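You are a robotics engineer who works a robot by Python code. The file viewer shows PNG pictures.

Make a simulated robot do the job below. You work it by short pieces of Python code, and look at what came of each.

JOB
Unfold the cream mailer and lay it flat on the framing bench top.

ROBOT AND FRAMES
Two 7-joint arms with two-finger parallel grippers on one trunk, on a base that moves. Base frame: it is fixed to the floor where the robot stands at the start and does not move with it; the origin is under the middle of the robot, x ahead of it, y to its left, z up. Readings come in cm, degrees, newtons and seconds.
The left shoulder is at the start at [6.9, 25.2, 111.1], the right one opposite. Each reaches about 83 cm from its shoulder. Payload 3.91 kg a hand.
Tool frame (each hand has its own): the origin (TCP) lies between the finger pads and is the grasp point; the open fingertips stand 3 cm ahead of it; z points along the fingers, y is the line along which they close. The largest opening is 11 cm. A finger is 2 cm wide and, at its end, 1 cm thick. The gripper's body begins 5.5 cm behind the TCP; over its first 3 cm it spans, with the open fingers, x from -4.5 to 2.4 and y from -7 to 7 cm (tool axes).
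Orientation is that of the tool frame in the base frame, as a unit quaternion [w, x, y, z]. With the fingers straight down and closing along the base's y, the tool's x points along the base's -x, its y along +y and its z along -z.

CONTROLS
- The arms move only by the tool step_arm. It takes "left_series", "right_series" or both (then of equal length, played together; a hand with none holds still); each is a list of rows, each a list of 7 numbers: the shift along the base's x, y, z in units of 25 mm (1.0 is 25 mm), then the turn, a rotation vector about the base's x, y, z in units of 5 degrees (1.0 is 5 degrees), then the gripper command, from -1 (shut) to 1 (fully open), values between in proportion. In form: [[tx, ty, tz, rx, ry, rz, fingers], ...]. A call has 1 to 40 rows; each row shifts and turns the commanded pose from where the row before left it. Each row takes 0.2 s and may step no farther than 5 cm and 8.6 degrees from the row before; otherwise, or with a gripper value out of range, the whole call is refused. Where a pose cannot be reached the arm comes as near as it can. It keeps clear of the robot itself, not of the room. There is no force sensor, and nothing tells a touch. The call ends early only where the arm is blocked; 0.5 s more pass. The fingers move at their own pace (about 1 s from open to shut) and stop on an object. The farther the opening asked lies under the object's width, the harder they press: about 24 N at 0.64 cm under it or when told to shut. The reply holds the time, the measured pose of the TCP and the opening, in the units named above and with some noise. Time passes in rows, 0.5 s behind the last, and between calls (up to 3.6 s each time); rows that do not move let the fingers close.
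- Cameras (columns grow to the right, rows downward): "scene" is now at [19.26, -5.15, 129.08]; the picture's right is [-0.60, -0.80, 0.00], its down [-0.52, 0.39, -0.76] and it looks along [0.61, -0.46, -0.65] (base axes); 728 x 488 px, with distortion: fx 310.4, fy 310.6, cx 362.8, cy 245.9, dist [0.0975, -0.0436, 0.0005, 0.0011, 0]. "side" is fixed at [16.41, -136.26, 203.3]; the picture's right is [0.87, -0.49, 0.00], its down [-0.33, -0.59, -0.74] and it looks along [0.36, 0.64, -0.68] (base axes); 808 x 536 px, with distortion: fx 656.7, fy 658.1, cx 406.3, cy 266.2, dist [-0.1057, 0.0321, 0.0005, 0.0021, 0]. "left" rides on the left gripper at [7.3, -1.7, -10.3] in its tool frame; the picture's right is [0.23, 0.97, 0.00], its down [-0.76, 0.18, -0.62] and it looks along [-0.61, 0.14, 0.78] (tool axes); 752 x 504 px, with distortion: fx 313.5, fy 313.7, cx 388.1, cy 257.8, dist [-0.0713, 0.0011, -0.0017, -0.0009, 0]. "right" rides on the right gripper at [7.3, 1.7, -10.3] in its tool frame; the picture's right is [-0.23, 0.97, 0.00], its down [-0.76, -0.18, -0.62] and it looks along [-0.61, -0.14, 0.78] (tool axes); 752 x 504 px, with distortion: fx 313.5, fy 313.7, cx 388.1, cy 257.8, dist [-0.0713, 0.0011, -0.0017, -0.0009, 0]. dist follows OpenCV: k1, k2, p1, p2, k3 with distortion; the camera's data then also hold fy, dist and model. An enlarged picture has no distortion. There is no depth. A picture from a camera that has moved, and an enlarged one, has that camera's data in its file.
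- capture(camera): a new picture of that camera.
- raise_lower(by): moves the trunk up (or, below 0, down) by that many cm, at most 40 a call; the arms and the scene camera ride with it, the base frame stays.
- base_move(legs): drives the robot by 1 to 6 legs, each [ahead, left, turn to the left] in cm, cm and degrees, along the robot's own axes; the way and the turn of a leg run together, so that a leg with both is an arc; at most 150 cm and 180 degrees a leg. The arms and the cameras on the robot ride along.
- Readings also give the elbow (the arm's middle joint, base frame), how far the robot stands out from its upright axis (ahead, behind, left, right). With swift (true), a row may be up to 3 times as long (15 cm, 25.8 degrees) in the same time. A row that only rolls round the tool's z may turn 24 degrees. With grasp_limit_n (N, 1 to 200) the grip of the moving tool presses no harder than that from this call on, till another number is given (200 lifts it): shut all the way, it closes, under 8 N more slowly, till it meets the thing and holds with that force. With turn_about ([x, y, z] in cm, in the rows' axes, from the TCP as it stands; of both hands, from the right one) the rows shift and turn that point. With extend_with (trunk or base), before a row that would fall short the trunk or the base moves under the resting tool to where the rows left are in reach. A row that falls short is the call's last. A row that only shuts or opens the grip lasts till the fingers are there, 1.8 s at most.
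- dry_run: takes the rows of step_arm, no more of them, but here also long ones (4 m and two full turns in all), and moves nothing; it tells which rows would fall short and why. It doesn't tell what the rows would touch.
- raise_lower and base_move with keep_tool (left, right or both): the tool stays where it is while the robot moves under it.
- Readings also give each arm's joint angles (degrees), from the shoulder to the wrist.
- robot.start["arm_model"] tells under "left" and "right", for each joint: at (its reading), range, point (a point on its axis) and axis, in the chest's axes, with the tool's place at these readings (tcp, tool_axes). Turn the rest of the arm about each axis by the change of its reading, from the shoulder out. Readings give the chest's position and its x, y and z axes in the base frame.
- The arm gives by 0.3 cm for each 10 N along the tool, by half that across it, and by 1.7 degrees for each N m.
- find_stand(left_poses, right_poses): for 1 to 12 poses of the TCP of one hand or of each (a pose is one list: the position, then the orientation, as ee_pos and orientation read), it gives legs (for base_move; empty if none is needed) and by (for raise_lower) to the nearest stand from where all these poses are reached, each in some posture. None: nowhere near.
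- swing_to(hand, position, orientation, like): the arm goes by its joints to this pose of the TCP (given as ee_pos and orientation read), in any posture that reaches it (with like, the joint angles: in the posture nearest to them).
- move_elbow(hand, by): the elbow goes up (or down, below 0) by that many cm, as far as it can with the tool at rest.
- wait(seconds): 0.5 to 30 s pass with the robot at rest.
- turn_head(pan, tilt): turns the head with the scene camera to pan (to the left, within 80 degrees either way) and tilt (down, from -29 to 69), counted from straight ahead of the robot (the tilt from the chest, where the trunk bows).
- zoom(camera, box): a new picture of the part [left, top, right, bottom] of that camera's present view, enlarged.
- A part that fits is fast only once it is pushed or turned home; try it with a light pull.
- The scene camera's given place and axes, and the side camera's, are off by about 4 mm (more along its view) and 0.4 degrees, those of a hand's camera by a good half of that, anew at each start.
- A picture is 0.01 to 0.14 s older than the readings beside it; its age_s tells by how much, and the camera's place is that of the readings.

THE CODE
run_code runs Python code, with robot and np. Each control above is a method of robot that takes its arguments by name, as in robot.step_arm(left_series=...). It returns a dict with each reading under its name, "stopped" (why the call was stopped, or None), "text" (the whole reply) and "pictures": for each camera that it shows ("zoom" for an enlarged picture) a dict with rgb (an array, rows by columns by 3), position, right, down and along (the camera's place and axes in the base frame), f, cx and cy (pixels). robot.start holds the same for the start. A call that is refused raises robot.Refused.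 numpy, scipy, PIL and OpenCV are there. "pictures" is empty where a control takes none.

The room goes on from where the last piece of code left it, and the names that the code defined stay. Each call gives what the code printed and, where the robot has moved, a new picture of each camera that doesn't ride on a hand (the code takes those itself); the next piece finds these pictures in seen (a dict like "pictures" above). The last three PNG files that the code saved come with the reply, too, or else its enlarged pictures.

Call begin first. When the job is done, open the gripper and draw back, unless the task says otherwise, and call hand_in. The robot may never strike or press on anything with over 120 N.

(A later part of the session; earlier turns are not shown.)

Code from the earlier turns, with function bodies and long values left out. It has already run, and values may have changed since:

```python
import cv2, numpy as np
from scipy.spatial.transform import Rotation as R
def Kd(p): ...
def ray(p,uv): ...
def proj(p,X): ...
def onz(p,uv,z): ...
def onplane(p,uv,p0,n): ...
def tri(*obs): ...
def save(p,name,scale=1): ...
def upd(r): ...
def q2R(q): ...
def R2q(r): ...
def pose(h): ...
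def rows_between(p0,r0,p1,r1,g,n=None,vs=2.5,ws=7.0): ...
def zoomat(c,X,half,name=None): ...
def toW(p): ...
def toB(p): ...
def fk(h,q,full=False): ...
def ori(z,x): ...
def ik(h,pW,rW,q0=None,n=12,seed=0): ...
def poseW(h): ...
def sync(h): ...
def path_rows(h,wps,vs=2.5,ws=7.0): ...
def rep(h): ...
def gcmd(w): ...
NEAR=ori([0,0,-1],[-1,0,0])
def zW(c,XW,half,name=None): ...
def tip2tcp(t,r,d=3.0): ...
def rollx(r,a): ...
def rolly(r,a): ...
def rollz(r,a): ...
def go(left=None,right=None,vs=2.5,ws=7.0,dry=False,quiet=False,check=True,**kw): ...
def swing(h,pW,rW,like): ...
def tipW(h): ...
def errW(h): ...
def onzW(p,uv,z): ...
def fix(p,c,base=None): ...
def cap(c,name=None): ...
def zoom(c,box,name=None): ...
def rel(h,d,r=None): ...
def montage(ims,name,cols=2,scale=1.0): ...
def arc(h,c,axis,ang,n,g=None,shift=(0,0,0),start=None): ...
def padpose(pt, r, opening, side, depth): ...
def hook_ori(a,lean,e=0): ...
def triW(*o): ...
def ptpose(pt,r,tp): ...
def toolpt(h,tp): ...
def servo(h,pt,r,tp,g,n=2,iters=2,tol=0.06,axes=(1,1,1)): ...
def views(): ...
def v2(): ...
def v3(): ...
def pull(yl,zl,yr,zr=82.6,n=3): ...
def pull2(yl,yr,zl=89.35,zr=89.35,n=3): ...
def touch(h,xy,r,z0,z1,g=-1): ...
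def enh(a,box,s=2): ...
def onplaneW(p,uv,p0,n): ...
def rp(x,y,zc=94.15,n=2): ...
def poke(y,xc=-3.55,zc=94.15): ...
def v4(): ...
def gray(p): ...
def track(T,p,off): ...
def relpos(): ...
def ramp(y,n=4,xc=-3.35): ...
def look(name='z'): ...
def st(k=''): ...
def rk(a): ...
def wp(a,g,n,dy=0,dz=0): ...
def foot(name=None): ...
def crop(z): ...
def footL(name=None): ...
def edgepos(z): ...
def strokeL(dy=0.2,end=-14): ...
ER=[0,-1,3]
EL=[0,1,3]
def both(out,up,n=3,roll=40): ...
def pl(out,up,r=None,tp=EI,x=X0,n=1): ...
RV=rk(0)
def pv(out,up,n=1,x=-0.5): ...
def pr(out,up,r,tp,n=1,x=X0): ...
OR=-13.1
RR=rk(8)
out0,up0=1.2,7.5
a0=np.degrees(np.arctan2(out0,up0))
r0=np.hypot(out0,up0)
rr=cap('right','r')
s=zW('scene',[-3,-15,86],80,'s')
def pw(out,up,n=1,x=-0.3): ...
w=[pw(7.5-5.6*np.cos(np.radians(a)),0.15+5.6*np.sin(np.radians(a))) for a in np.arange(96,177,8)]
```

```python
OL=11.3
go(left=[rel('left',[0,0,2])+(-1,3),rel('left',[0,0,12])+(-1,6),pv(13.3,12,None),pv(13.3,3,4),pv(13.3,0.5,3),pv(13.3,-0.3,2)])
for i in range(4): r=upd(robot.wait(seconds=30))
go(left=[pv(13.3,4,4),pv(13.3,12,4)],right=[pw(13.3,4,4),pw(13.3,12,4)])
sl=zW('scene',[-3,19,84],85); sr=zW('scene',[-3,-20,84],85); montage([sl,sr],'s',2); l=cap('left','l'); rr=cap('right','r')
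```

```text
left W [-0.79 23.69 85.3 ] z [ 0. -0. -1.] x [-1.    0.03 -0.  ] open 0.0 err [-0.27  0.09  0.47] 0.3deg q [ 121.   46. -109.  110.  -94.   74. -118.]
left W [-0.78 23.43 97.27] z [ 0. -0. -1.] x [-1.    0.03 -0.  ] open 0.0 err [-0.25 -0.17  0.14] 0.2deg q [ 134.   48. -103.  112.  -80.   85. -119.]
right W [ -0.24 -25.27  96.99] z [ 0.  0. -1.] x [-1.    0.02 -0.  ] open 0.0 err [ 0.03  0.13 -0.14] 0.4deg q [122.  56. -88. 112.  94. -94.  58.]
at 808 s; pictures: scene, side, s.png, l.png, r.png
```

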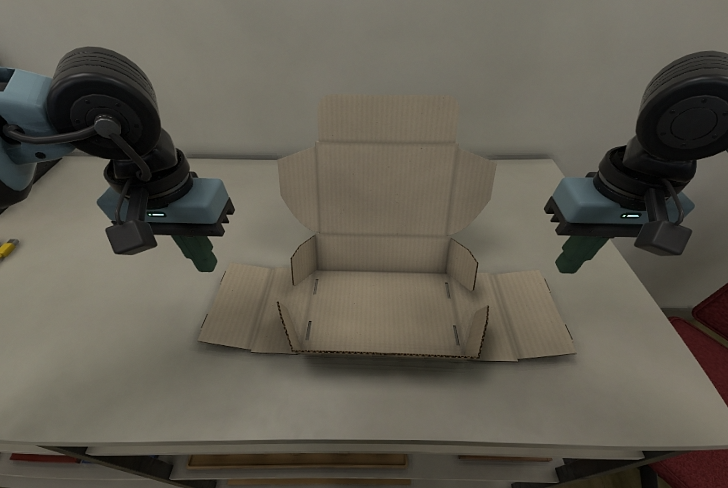

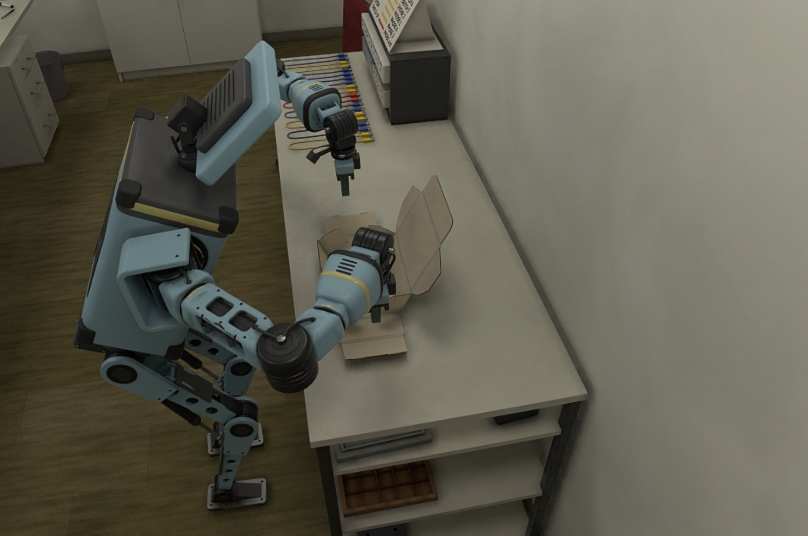

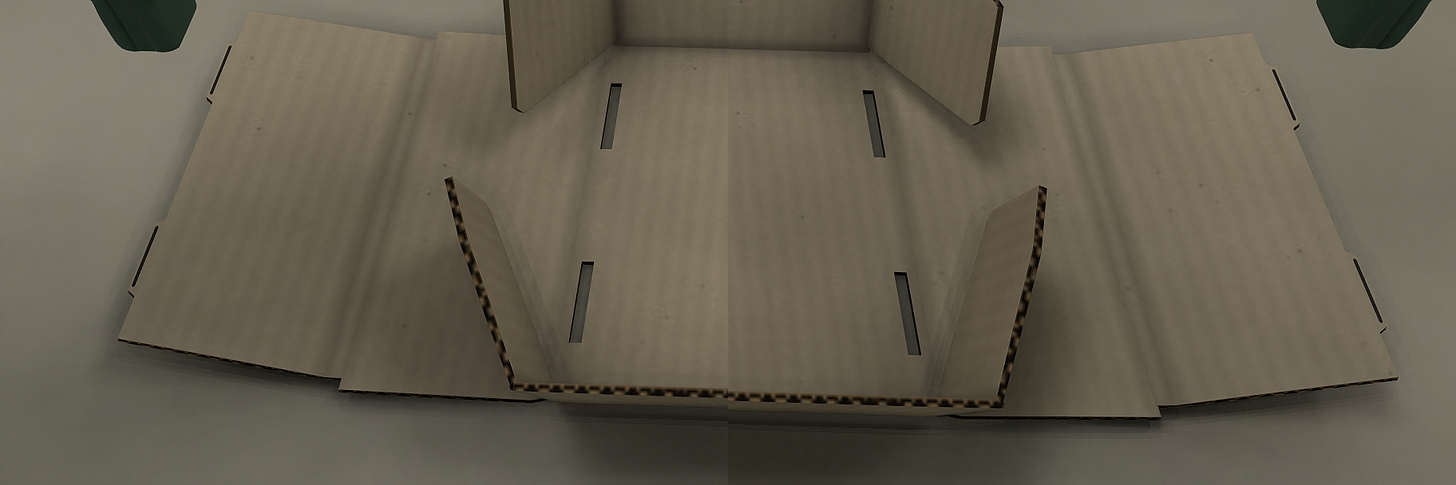

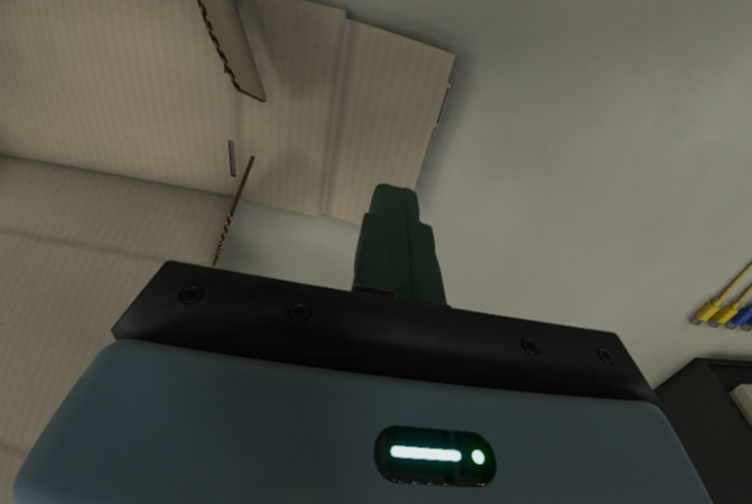

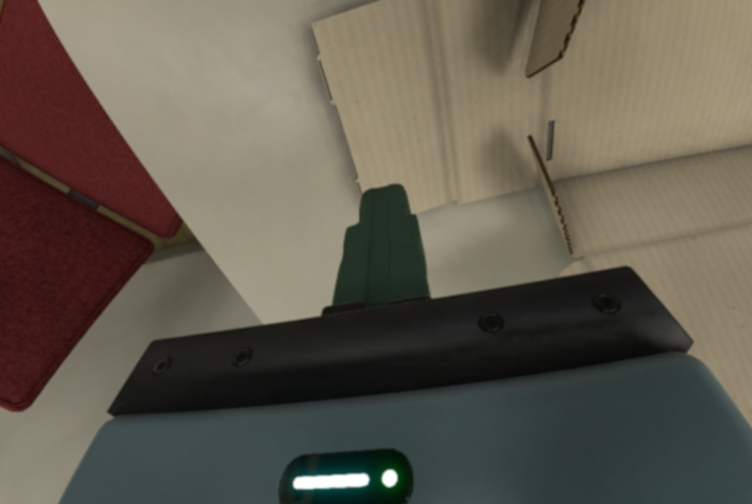

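```python
sc=zW('scene',[0,-0.8,85],125,'sc')
bl=onzW(sl,(616,45),82.26); br=onzW(sr,(143,51),82.26); print('floor back corners',bl,br)
print('front hinge ends',onzW(sl,(541,400),82.13),onzW(sr,(222,416),82.13))
for zz in (87.6,88,88.4): print(zz,onzW(sl,(512,384),zz),onzW(sr,(275,404),zz))
print('ear tips L',triW((sl,(449,178)),(l,(236,88))),triW((sl,(518,110)),(l,(253,156))))
```

```text
floor back corners [ 7.81 10.73 82.26] [  7.22 -13.5   82.26]
front hinge ends [-8.09 11.78 82.13] [ -8.78 -13.55  82.13]
87.6 [-9.89 11.62 87.6 ] [-10.62 -13.49  87.6 ]
88 [-10.06  11.53  88.  ] [-10.79 -13.34  88.  ]
88.4 [-10.24  11.43  88.4 ] [-10.96 -13.19  88.4 ]
ear tips L (array([-3.38, 14.44, 89.5 ]), array([0.07, 0.07])) (array([ 2.25, 13.66, 85.33]), array([0.01, 0.01]))
at 808 s; pictures: sc.png
```

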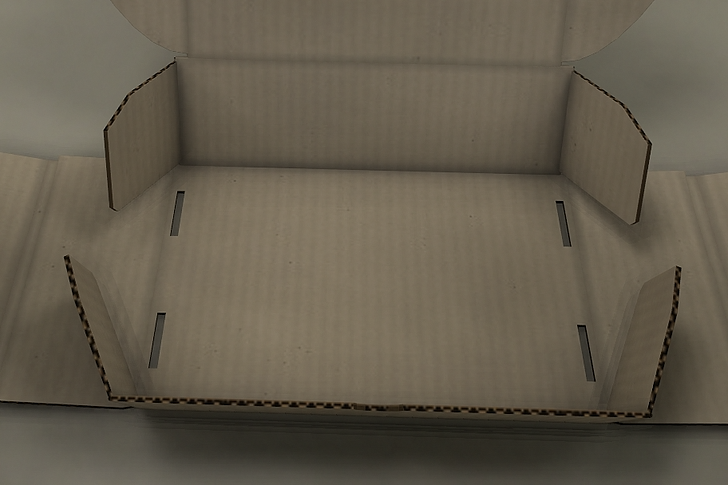

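```python
BC=np.array([-0.42,-1.13,82.13]); BY=-1.6
def b2w(v): return BC+R.from_euler('z',BY,degrees=True).apply(v)
def earpt(fb,side,t,eta,rho=5.2,h=3.2):
    t=np.radians(t); eta=np.radians(eta)
    eh=np.array([fb*np.sin(t),0,np.cos(t)]); en=np.array([-fb*np.cos(t),0,np.sin(t)]); eo=np.array([0,side,0.])
    p=np.array([fb*8.0,side*12.25,0])+h*eh+rho*(np.cos(eta)*eo+np.sin(eta)*en)
    m=-np.sin(eta)*eo+np.cos(eta)*en; mh=np.array([m[0],m[1],0]); mh/=np.linalg.norm(mh)
    return b2w(p+0.13*m+mh*(abs(mh[0])+abs(mh[1])))
RV=rollz(NEAR,BY)
def ear(fb,side,t,eta,n=1,dz=0,r=None):
    r=RV if r is None else r
    return (tip2tcp(earpt(fb,side,t,eta)+[0,0,dz],r),r,-1,n)
go(left=[ear(-1,1,19,84,None,6),ear(-1,1,19,84,5)],right=[ear(-1,-1,19,84,None,6),ear(-1,-1,19,84,5)])
et=np.linspace(84,-10,20)[1:]
go(left=[ear(-1,1,19,e) for e in et],right=[ear(-1,-1,19,e) for e in et])
sc=zW('scene',[-6,-0.8,85],160,'sc')
```

```text
left W [-4.16 10.5  89.9 ] z [ 0. -0. -1.] x [-1.    0.03 -0.  ] open 0.0 err [-0.03 -0.06  0.06] 0.2deg q [ 127.   28. -104.  113.  -87.   77.  -98.]
right W [ -4.75 -12.35  89.65] z [ 0.  0. -1.] x [-1.    0.02 -0.  ] open 0.0 err [ 0.02  0.24 -0.19] 0.4deg q [116.  39. -92. 119.  86. -87.  82.]
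left W [-8.5  16.65 87.95] z [ 0. -0. -1.] x [-1.    0.03 -0.  ] open 0.0 err [ 0.05 -0.07  0.05] 0.2deg q [ 125.   40. -107.  126.  -93.   77.  -96.]
right W [ -9.59 -18.24  87.79] z [ 0.  0. -1.] x [-1.    0.02 -0.  ] open 0.0 err [-0.05  0.25 -0.11] 0.4deg q [113.  52. -93. 131.  82. -86.  81.]
at 815 s; pictures: scene, side, sc.png
```

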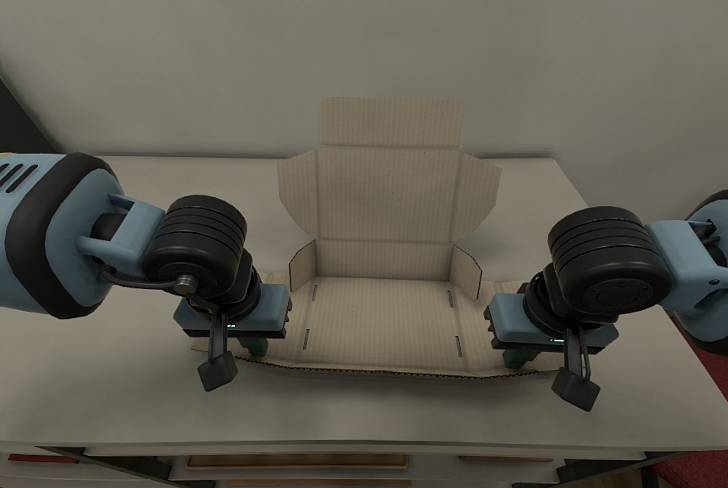

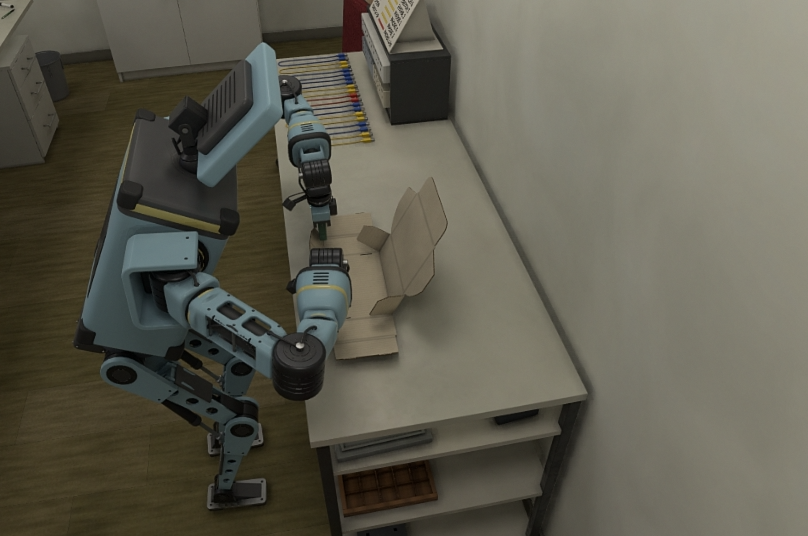

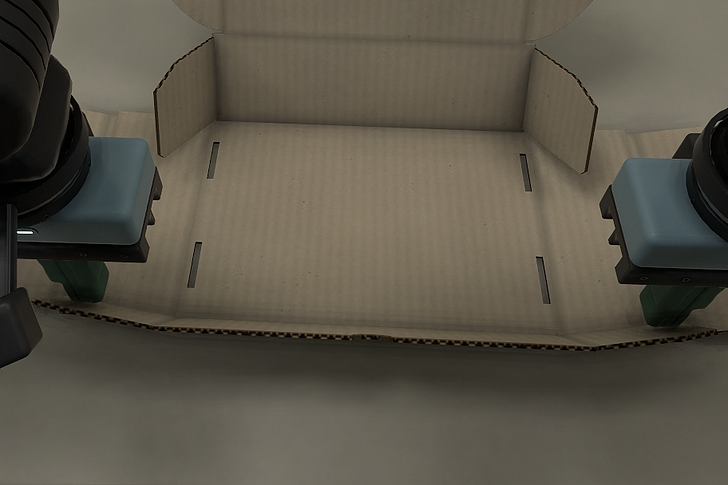

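```python
go(left=[rel('left',[1.5,0,0])+(-1,3),rel('left',[1.5,0,9])+(-1,5),([-5,22,101],RV,-1,None)],right=[rel('right',[1.5,0,0])+(-1,3),rel('right',[1.5,0,9])+(-1,5),([-5,-24,101],RV,-1,None)])
sc=zW('scene',[-5,-0.8,85],160,'sc')
```

```text
left W [ -4.84  21.98 101.24] z [ 0. -0. -1.] x [-1.    0.03 -0.  ] open 0.0 err [ 0.16 -0.02  0.24] 0.3deg q [ 136.   49.  -95.  120.  -76.   91. -112.]
right W [ -5.18 -23.81 100.94] z [ 0.    0.01 -1.  ] x [-1.    0.02 -0.  ] open 0.0 err [-0.18  0.19 -0.06] 0.5deg q [ 124.   57.  -81.  121.  100. -100.   67.]
at 818 s; pictures: scene, side, sc.png
```

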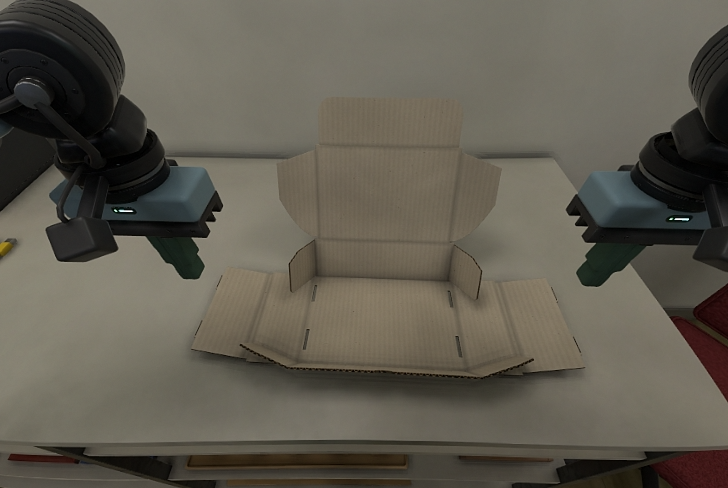

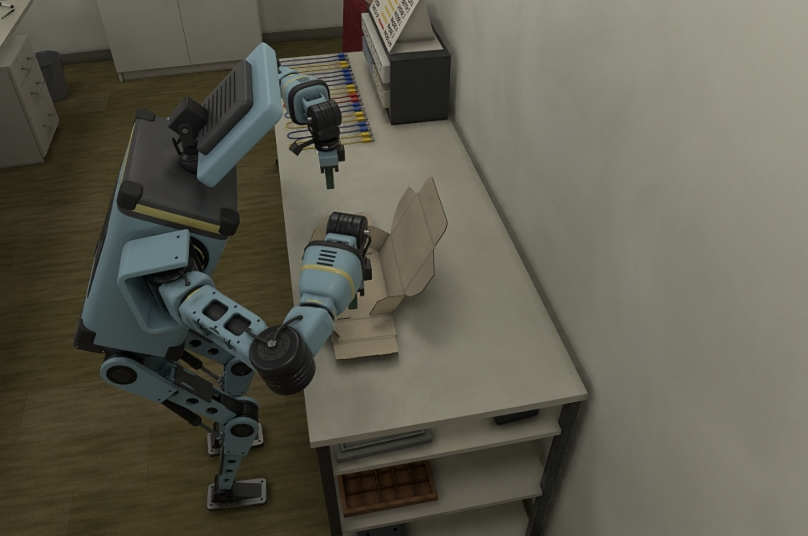

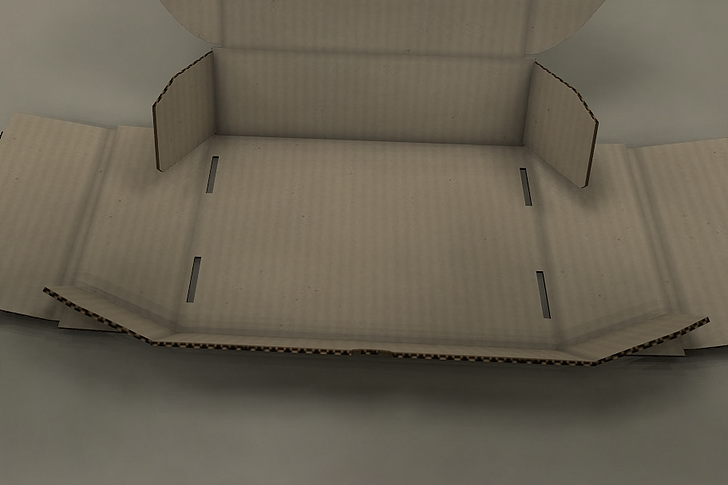

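```python
def fitpose(p,uvs):
    global BC,BY,RV
    P=np.array([onzW(p,uv,82.2) for uv in uvs]) # BL,BR,FL,FR
    c=P.mean(0); d=(P[0]+P[2]-P[1]-P[3])/2
    BC=np.array([c[0],c[1],82.13]); BY=np.degrees(np.arctan2(-d[0],d[1])); RV=rollz(NEAR,BY)
    print('centre',BC,'yaw',BY,[w2b(q) for q in P])
def w2b(v): return R.from_euler('z',-BY,degrees=True).apply(np.array(v)-BC)
fitpose(sc,[(212,175),(526,187),(194,279),(544,294)])
def walltilt(p,uv,fb,L=6.6):
    best=None
    for t in np.arange(0,95,0.5):
        q=w2b(onzW(p,uv,82.13+L*np.cos(np.radians(t)))); e=abs(q[0]-fb*(8+L*np.sin(np.radians(t))))+0.5*abs(abs(q[1])-12.3)
        if best is None or e<best[0]: best=(e,t,q)
    return best
print(walltilt(sc,(150,343),-1),walltilt(sc,(597,364),-1),walltilt(sc,(212,51),1),walltilt(sc,(536,62),1))
print('floor back corners',w2b(onzW(sc,(215,134),82.26)),w2b(onzW(sc,(524,146),82.26)))
```

```text
centre [-2.11 -1.05 82.13] yaw -2.2548459366437257 [array([ 4.18, 11.81,  0.07]), array([  4.18, -11.79,   0.07]), array([-4.18, 11.79,  0.07]), array([ -4.18, -11.81,   0.07])]
(np.float64(0.04757068530856223), np.float64(25.0), array([-10.81,  12.36,   5.98])) (np.float64(0.02260310212115524), np.float64(25.5), array([-10.84, -12.33,   5.96])) (np.float64(0.15939938140150023), np.float64(43.5), array([12.59, 12.52,  4.79])) (np.float64(0.24802149573138443), np.float64(42.5), array([ 12.49, -12.73,   4.87]))
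floor back corners [ 7.97 12.13  0.13] [  7.9  -12.14   0.13]
at 818 s; pictures: none, as the robot has not moved
```

```python
def hold(h,v,depth=0.6):
    p=b2w([v[0],v[1],0]); 
    return [(tip2tcp([p[0],p[1],97],RV),RV,-1,None),(tip2tcp([p[0],p[1],83.3],RV),RV,-1,7),(tip2tcp([p[0],p[1],82.26-depth],RV),RV,-1,3)]
def ear(fb,side,t,eta,n=1,dz=0,r=None,rho=5.6,h=2.2):
    r=RV if r is None else r
    return (tip2tcp(earpt(fb,side,t,eta,rho,h)+[0,0,dz],r),r,-1,n)
go(right=hold('right',(0,-4)),left=[ear(-1,1,25,42,None,9),ear(-1,1,25,42,6)])
et=np.linspace(42,-11,12)[1:]
go(left=[ear(-1,1,26,e) for e in et])
r=upd(robot.wait(seconds=10))
s0=zW('scene',[-10,9,85],110)
go(left=[rel('left',[2,0,0])+(-1,4),rel('left',[2,0,12])+(-1,6)])
s1=zW('scene',[-10,9,85],110); montage([s0,s1],'s',2)
```

```text
left W [-5.95 14.47 88.91] z [ 0. -0. -1.] x [-1.    0.05 -0.  ] open 0.0 err [-0.01  0.03  0.16] 0.3deg q [ 125.   36. -103.  120.  -91.   80.  -99.]
right W [-2.33 -4.85 85.25] z [ 0.  0. -1.] x [-1.    0.03 -0.  ] open 0.0 err [-0.06  0.2   0.59] 0.4deg q [111.  25. -93. 106.  81. -86.  84.]
left W [-9.96 17.26 87.  ] z [ 0. -0. -1.] x [-1.    0.04 -0.  ] open 0.0 err [ 0.08 -0.03  0.31] 0.4deg q [ 123.   42. -106.  129.  -96.   78.  -96.]
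left W [-8.22 17.22 99.14] z [ 0. -0. -1.] x [-1.    0.04 -0.  ] open 0.0 err [-0.17 -0.07  0.45] 0.3deg q [ 135.   43.  -95.  125.  -77.   88. -101.]
at 837 s; pictures: scene, side, s.png
```

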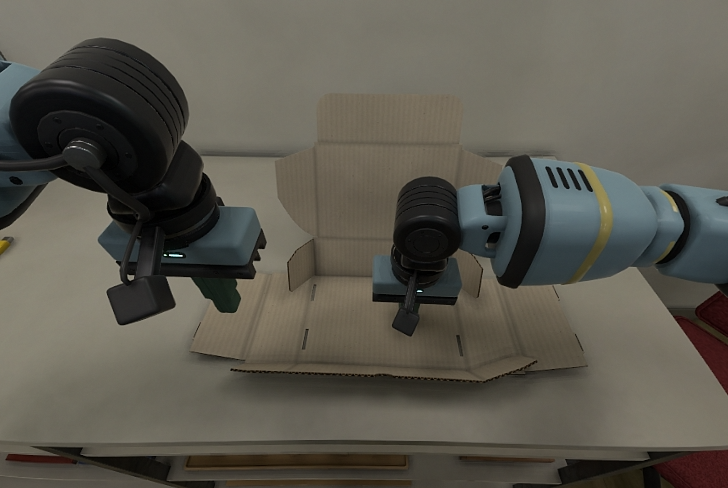

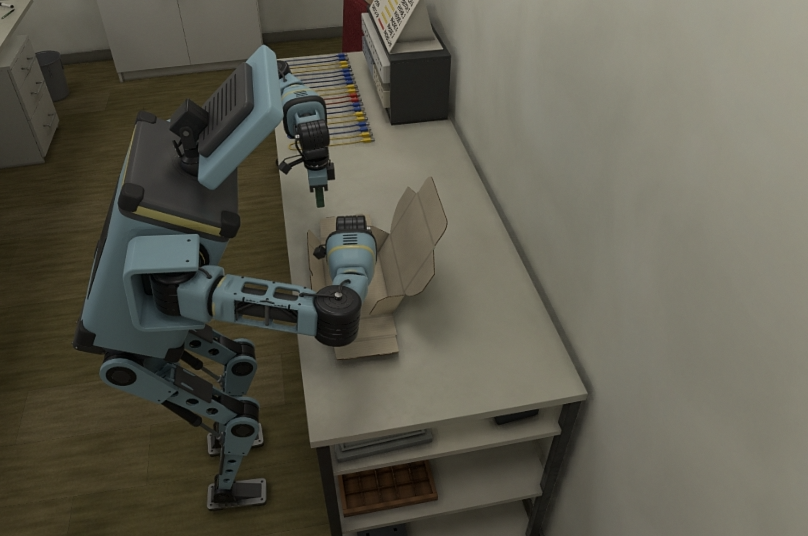

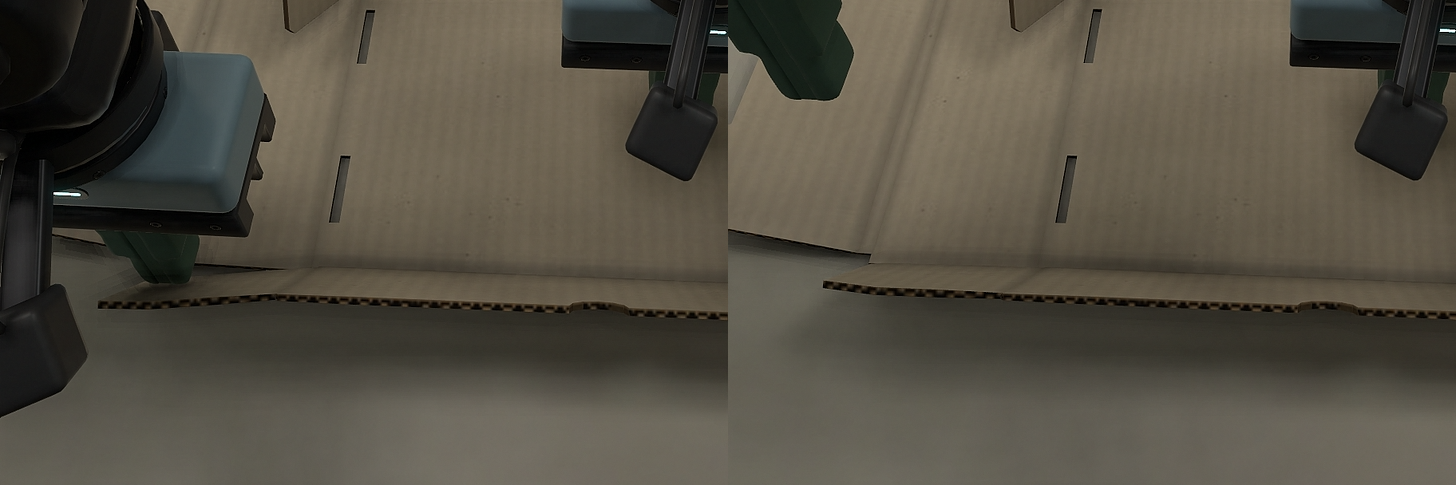

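```python
sd=zW('side',[10,-3,92],85,'sd'); sb=zW('scene',[10,-2,93],135,'sb')
```

```text
at 837 s; pictures: sd.png, sb.png
```

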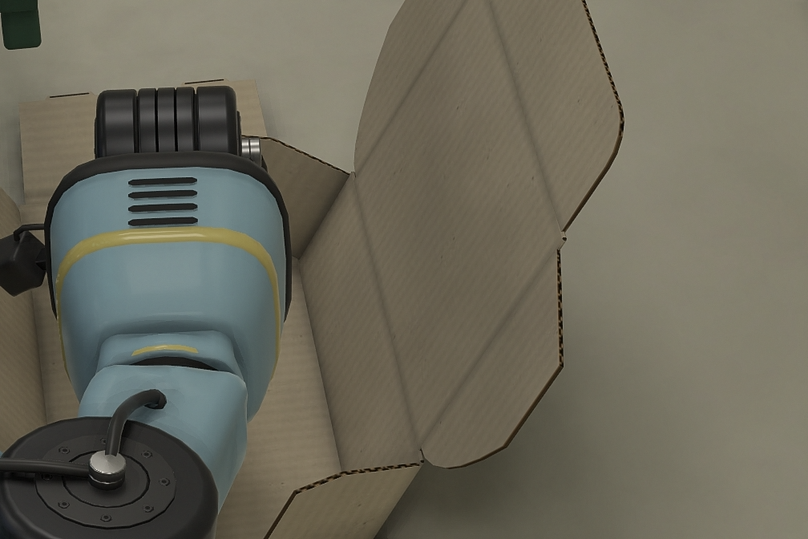

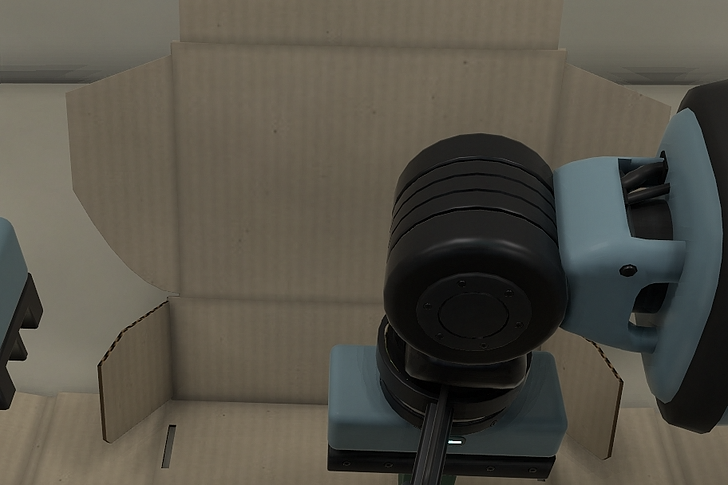

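```python
for n,(a,b) in dict(earroot=((350,174),(168,299)),lidcorner=((566,236),(566,50)),floorc=((298,259),(174,398))).items():
    q=triW((sd,a),(sb,b)); v=w2b(q[0]); print(n,v,q[1],np.degrees(np.arctan2(v[0]-8,v[2])),np.hypot(v[0]-8,v[2]))
print(w2b(onplaneW(sb,(100,363),b2w([0,15.2,0]),[0,1,0])))
```

```text
earroot [11.03 12.07  6.14] [0.31 0.31] 26.267123236851184 6.8498605478930115
lidcorner [ 18.66 -11.31  20.12] [0.18 0.18] 27.91838229192419 22.764970974490808
floorc [ 7.77 11.95  0.03] [0.21 0.21] -83.42404041293611 0.22744417335409092
[ 5.55 15.42  6.6 ]
at 837 s; pictures: none, as the robot has not moved
```

```python
RB=rollz(rolly(NEAR,-20),BY)
go(left=[ear(1,1,27,86,None,11,RB),ear(1,1,27,86,7,0,RB)])
et=np.linspace(86,-11,21)[1:]
go(left=[ear(1,1,28,e,1,0,RB) for e in et])
r=upd(robot.wait(seconds=10))
s0=zW('side',[8,10,87],55)
go(left=[rel('left',[-2.5,0,0.5])+(-1,4),rel('left',[-6,0,12])+(-1,6),([-5,24,100],RV,-1,None)])
s1=zW('side',[8,10,87],55); montage([s0,s1],'s',2); sb=zW('scene',[8,10,87],70,'sb')
```

```text
left W [ 1.37 10.19 89.71] z [ 0.35 -0.02 -0.94] x [-0.94  0.04 -0.35] open 0.0 err [ 0.12 -0.08  0.26] 0.4deg q [ 126.   28. -105.  115. -110.   75.  -92.]
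left W [ 6.3  16.73 86.63] z [ 0.34 -0.02 -0.94] x [-0.94  0.04 -0.34] open 0.0 err [0.03 0.07 0.18] 0.3deg q [ 124.   36. -108.  108. -111.   68. -105.]
left W [ -5.29  24.02 100.1 ] z [ 0.   -0.01 -1.  ] x [-1.    0.05 -0.  ] open 0.0 err [-0.29  0.02  0.1 ] 0.6deg q [ 138.   53.  -98.  121.  -76.   90. -115.]
at 858 s; pictures: scene, side, s.png, sb.png
```

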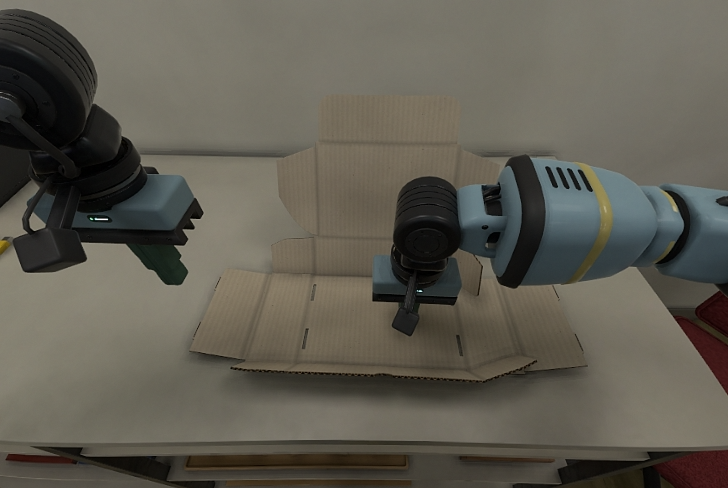

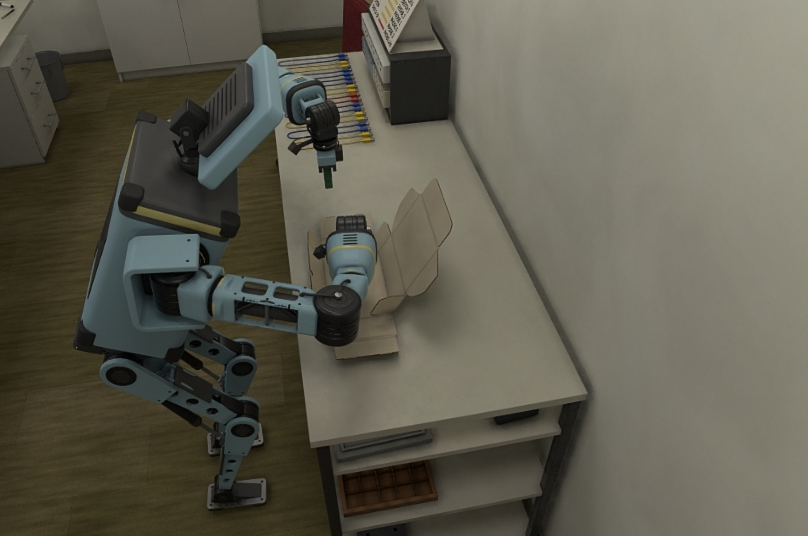

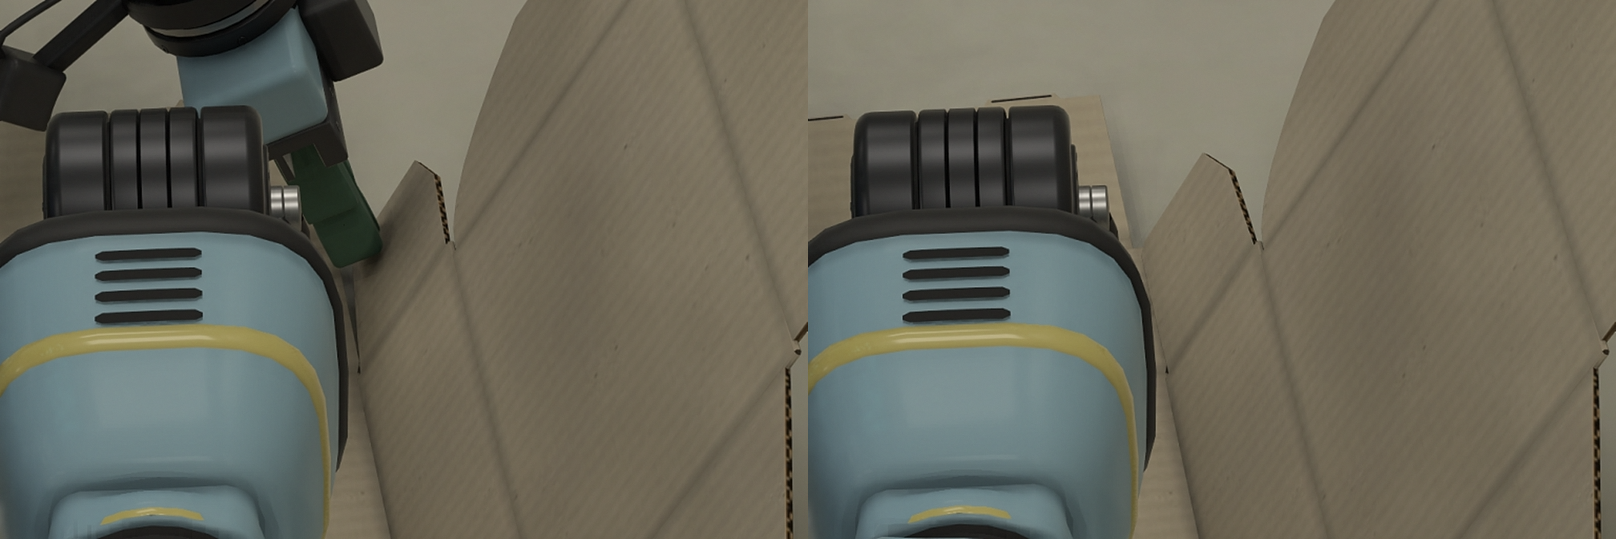

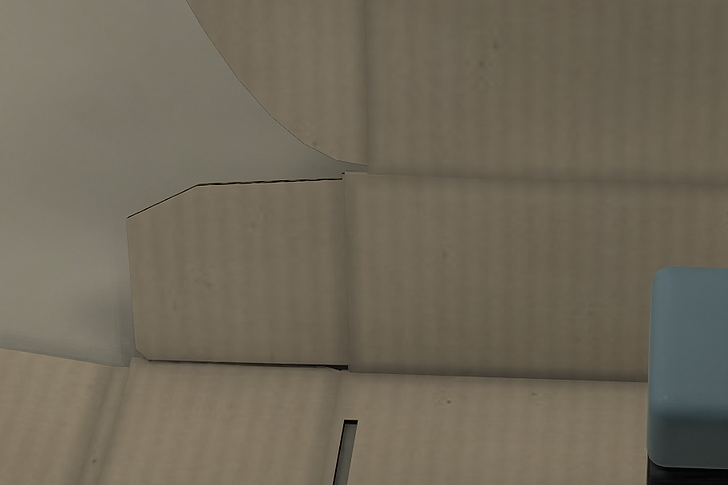

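```python
go(right=[rel('right',[0,0,2])+(-1,3),rel('right',[0,0,12])+(-1,6),ear(-1,-1,29,44,None,11)])
sc=zW('scene',[-5,-0.8,85],160,'sc')
go(left=hold('left',(0,4)))
go(right=[ear(-1,-1,29,44,7)])
et=np.linspace(44,-12,12)[1:]
go(right=[ear(-1,-1,30,e) for e in et])
r=upd(robot.wait(seconds=10))
s0=zW('scene',[-11,-11,85],110)
go(right=[rel('right',[2,0,0])+(-1,4),rel('right',[2,0,12])+(-1,6)])
s1=zW('scene',[-11,-11,85],110); montage([s0,s1],'s',2)
```

```text
right W [ -7.55 -15.66  99.97] z [ 0.  0. -1.] x [-1.    0.03 -0.  ] open 0.0 err [-0.21  0.34 -0.02] 0.5deg q [123.  45. -81. 125. 100. -98.  83.]
left W [-1.92  3.08 85.27] z [ 0.01 -0.01 -1.  ] x [-1.    0.04 -0.01] open 0.0 err [0.04 0.13 0.61] 0.5deg q [ 124.   14. -108.   99.  -88.   73.  -98.]
right W [ -7.35 -15.78  88.97] z [ 0.  0. -1.] x [-1.    0.03 -0.  ] open 0.0 err [-0.02  0.22 -0.02] 0.4deg q [113.  46. -90. 126.  84. -89.  82.]
right W [-11.62 -18.48  86.51] z [ 0.01  0.   -1.  ] x [-1.    0.03 -0.01] open 0.0 err [ 0.02  0.25 -0.01] 0.4deg q [109.  53. -92. 135.  79. -87.  84.]
right W [ -9.55 -18.33  98.52] z [ 0.  0. -1.] x [-1.    0.03 -0.  ] open 0.0 err [0.09 0.41 0.  ] 0.4deg q [124.  52. -82. 130. 100. -96.  82.]
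at 883 s; pictures: scene, side, sc.png, s.png
```

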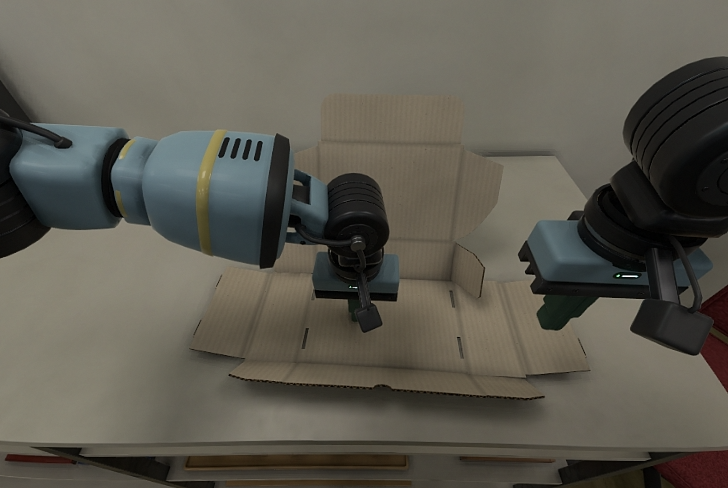

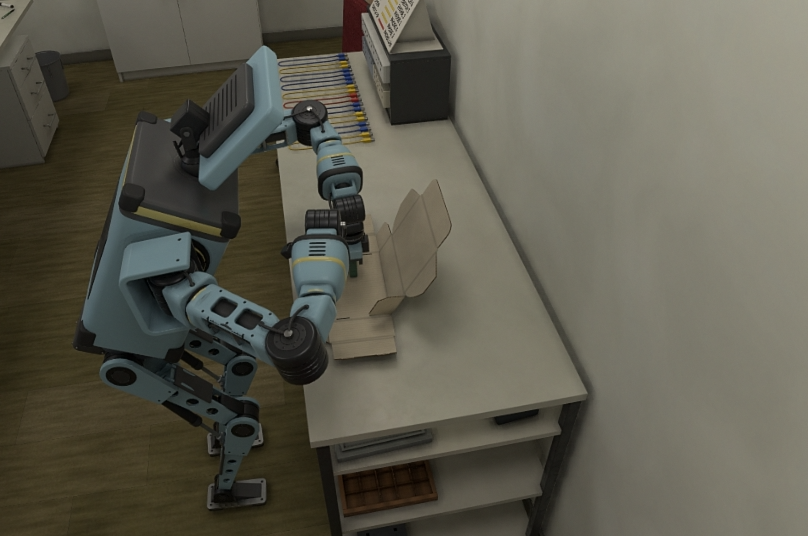

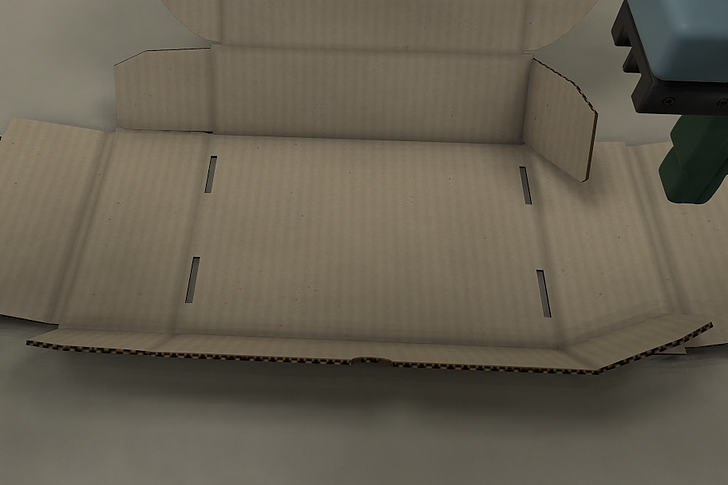

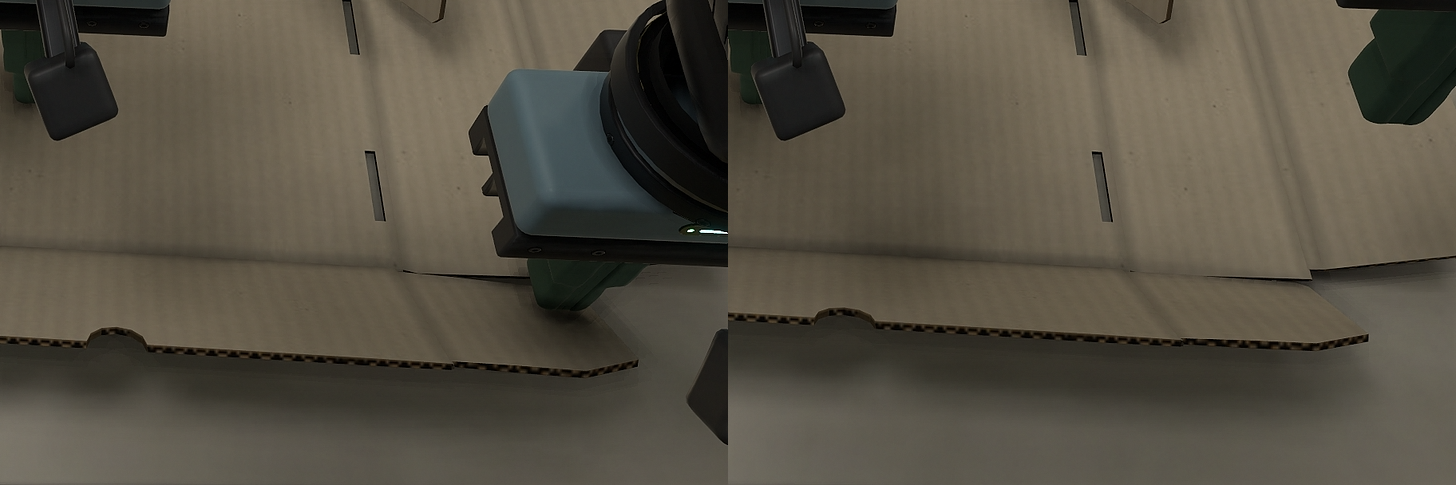

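```python
go(right=[ear(1,-1,29,86,None,11,RB),ear(1,-1,29,86,7,0,RB)])
et=np.linspace(86,-12,21)[1:]
go(right=[ear(1,-1,30,e,1,0,RB) for e in et])
r=upd(robot.wait(seconds=10))
s0=zW('side',[8,-14,87],55)
go(right=[rel('right',[-2.5,0,0.5])+(-1,4),rel('right',[-6,0,12])+(-1,6),([-8,-28,101],RV,-1,None)])
s1=zW('side',[8,-14,87],55); montage([s0,s1],'s',2); sb=zW('scene',[8,-13,87],70,'sb')
```

```text
right W [  0.49 -12.31  89.37] z [ 0.34 -0.01 -0.94] x [-0.94  0.03 -0.34] open 0.0 err [-0.02  0.31 -0.22] 0.2deg q [116.  39. -93. 121.  65. -85.  86.]
right W [  4.89 -19.    86.32] z [ 0.34 -0.01 -0.94] x [-0.94  0.03 -0.34] open 0.0 err [-0.08  0.39 -0.02] 0.4deg q [112.  47. -94. 114.  63. -77.  73.]
right W [ -8.05 -27.79 101.  ] z [-0.  0. -1.] x [-1.    0.03  0.  ] open 0.0 err [-0.05  0.21  0.  ] 0.3deg q [ 128.   67.  -84.  127.  102. -100.   64.]
at 903 s; pictures: scene, side, s.png, sb.png
```

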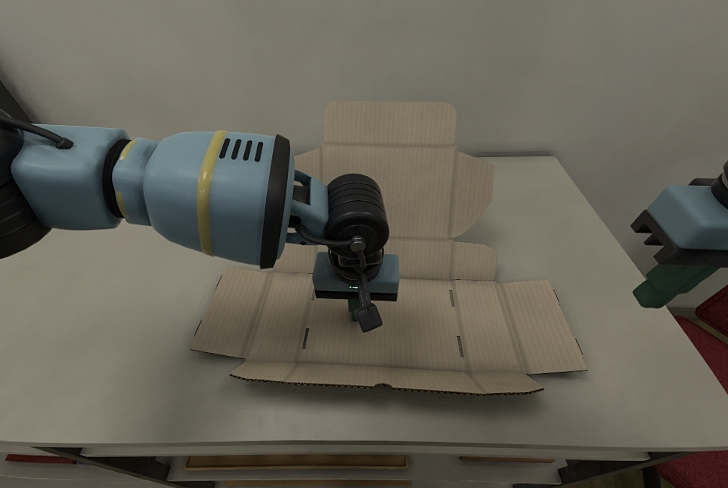

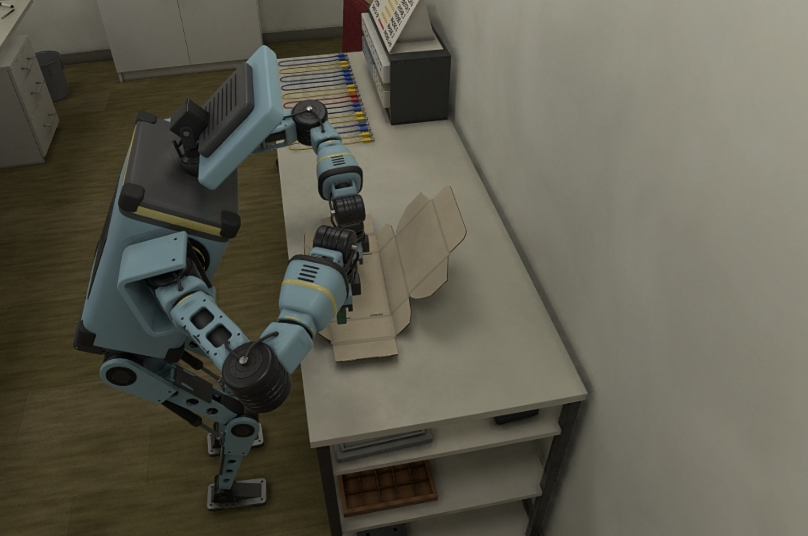

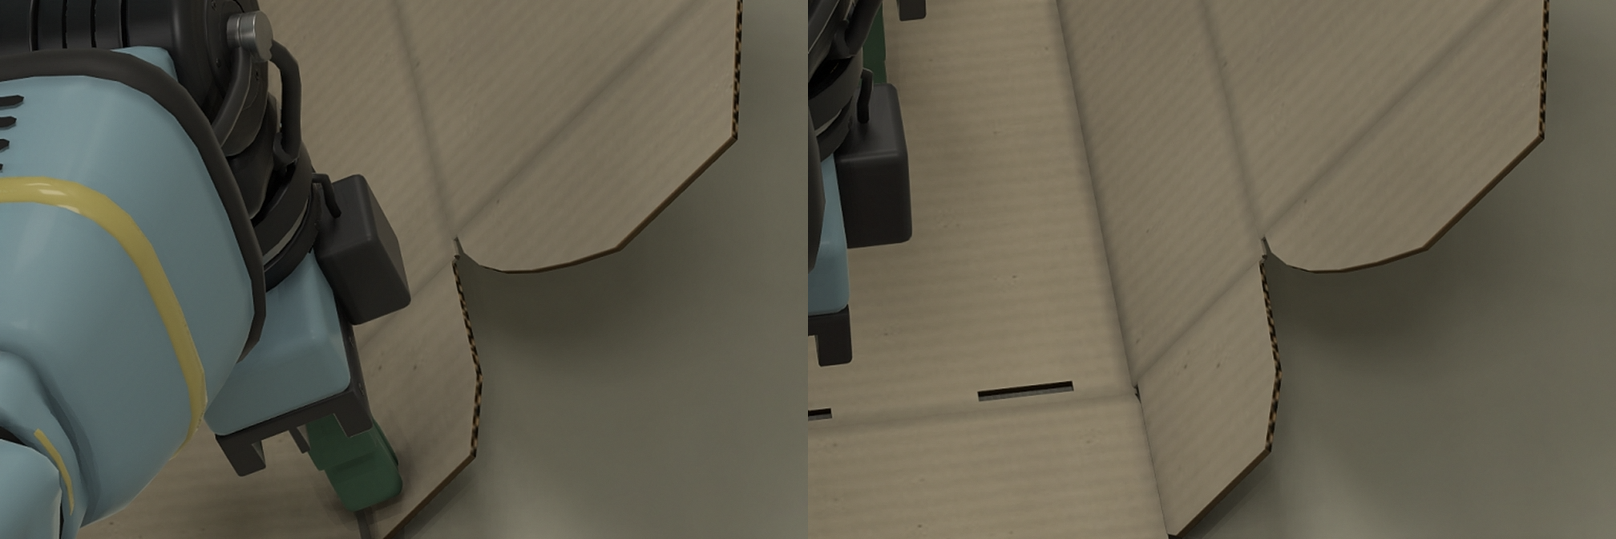

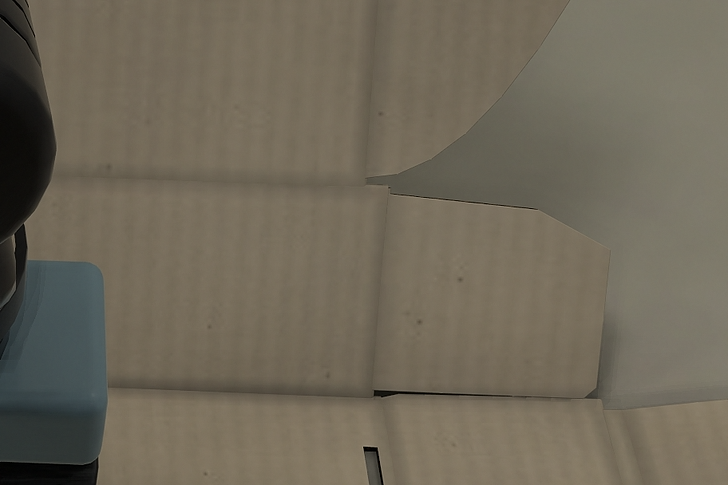

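```python
def wallp(fb,y,t,h=5.6,n=1,dz=0):
    t=np.radians(t); p=np.array([fb*(8+h*np.sin(t)-0.13*np.cos(t)-1.0),y,h*np.cos(t)+0.13*np.sin(t)+dz])
    return (tip2tcp(b2w(p),RV),RV,-1,n)
go(right=[wallp(1,-10.8,33,n=None,dz=8),wallp(1,-10.8,33,n=5)])
go(right=[wallp(1,-10.8,t) for t in np.linspace(33,88,23)[1:]])
go(right=[wallp(1,-10.8,90,n=3,dz=-0.3)])
r=upd(robot.wait(seconds=10))
go(right=[wallp(1,-10.8,90,n=5,dz=5),wallp(1,-10.8,90,n=4,dz=13),wallp(-1,-10.5,33,n=None,dz=9)])
```

```text
right W [  7.41 -12.04  89.83] z [ 0.  0. -1.] x [-1.    0.03  0.  ] open 0.0 err [ 0.01  0.19 -0.07] 0.3deg q [116.  29. -90.  90.  88. -88.  62.]
right W [ 10.08 -12.17  85.41] z [-0.  0. -1.] x [-1.    0.03  0.  ] open 0.0 err [ 0.03  0.17 -0.05] 0.3deg q [113.  26. -93.  81.  86. -84.  58.]
right W [  9.96 -12.1   85.3 ] z [ 0.  0. -1.] x [-1.    0.03 -0.  ] open 0.0 err [-0.1   0.24  0.34] 0.3deg q [113.  26. -93.  81.  85. -84.  58.]
right W [-12.71 -10.7   98.53] z [ 0.  0. -1.] x [-1.    0.03 -0.  ] open 0.0 err [-0.25  0.46 -0.37] 0.3deg q [126.  38. -85. 132. 101. -93.  97.]
at 926 s; pictures: scene, side
```

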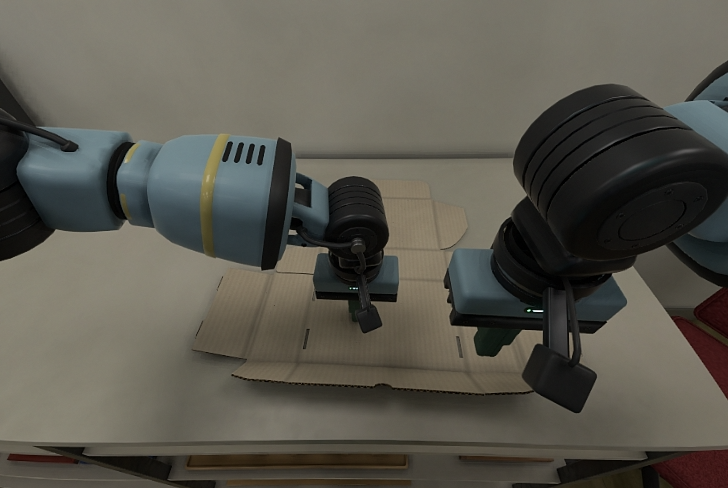

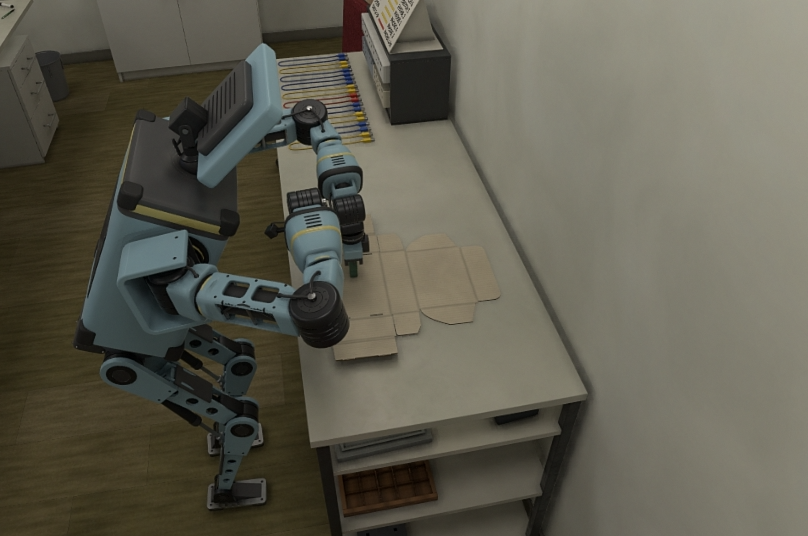

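```python
go(right=[wallp(-1,-10.5,33,n=5,h=5.2)])
go(right=[wallp(-1,-10.5,t,h=5.2) for t in np.linspace(33,88,16)[1:]])
go(right=[wallp(-1,-10.5,90,n=3,dz=-0.3,h=5.2)])
r=upd(robot.wait(seconds=10))
go(right=[wallp(-1,-10.5,90,n=5,dz=5,h=5.2),([-8,-22,100],RV,-1,None),([-6,-34,102],RV,-1,None)])
go(left=[rel('left',[0,0,2])+(-1,3),rel('left',[0,0,12])+(-1,6),([-5,32,102],RV,-1,None)])
sc=zW('scene',[2,-1,82],215,'sc'); sd=zW('side',[8,-1,82],135,'sd')
```

```text
right W [-12.39 -10.84  89.24] z [-0.  0. -1.] x [-1.    0.03  0.  ] open 0.0 err [-0.15  0.33 -0.32] 0.3deg q [115.  38. -93. 132.  84. -88.  97.]
right W [-14.93 -10.77  85.4 ] z [-0.  0. -1.] x [-1.    0.03  0.  ] open 0.0 err [-0.23  0.3  -0.04] 0.3deg q [111.  37. -98. 135.  77. -85. 101.]
right W [-14.98 -10.66  85.24] z [-0.  0. -1.] x [-1.    0.03  0.  ] open 0.0 err [-0.26  0.4   0.28] 0.3deg q [110.  37. -98. 135.  76. -85. 101.]
right W [ -5.97 -33.76 101.98] z [-0.  0. -1.] x [-1.    0.03  0.  ] open 0.0 err [ 0.03  0.24 -0.02] 0.3deg q [ 129.   72.  -84.  119.  101. -102.   51.]
left W [ -5.09  31.97 102.34] z [ 0. -0. -1.] x [-1.    0.04 -0.  ] open 0.0 err [-0.09 -0.03  0.34] 0.3deg q [ 141.   64.  -98.  119.  -76.   95. -128.]
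at 951 s; pictures: scene, side, sc.png, sd.png
```

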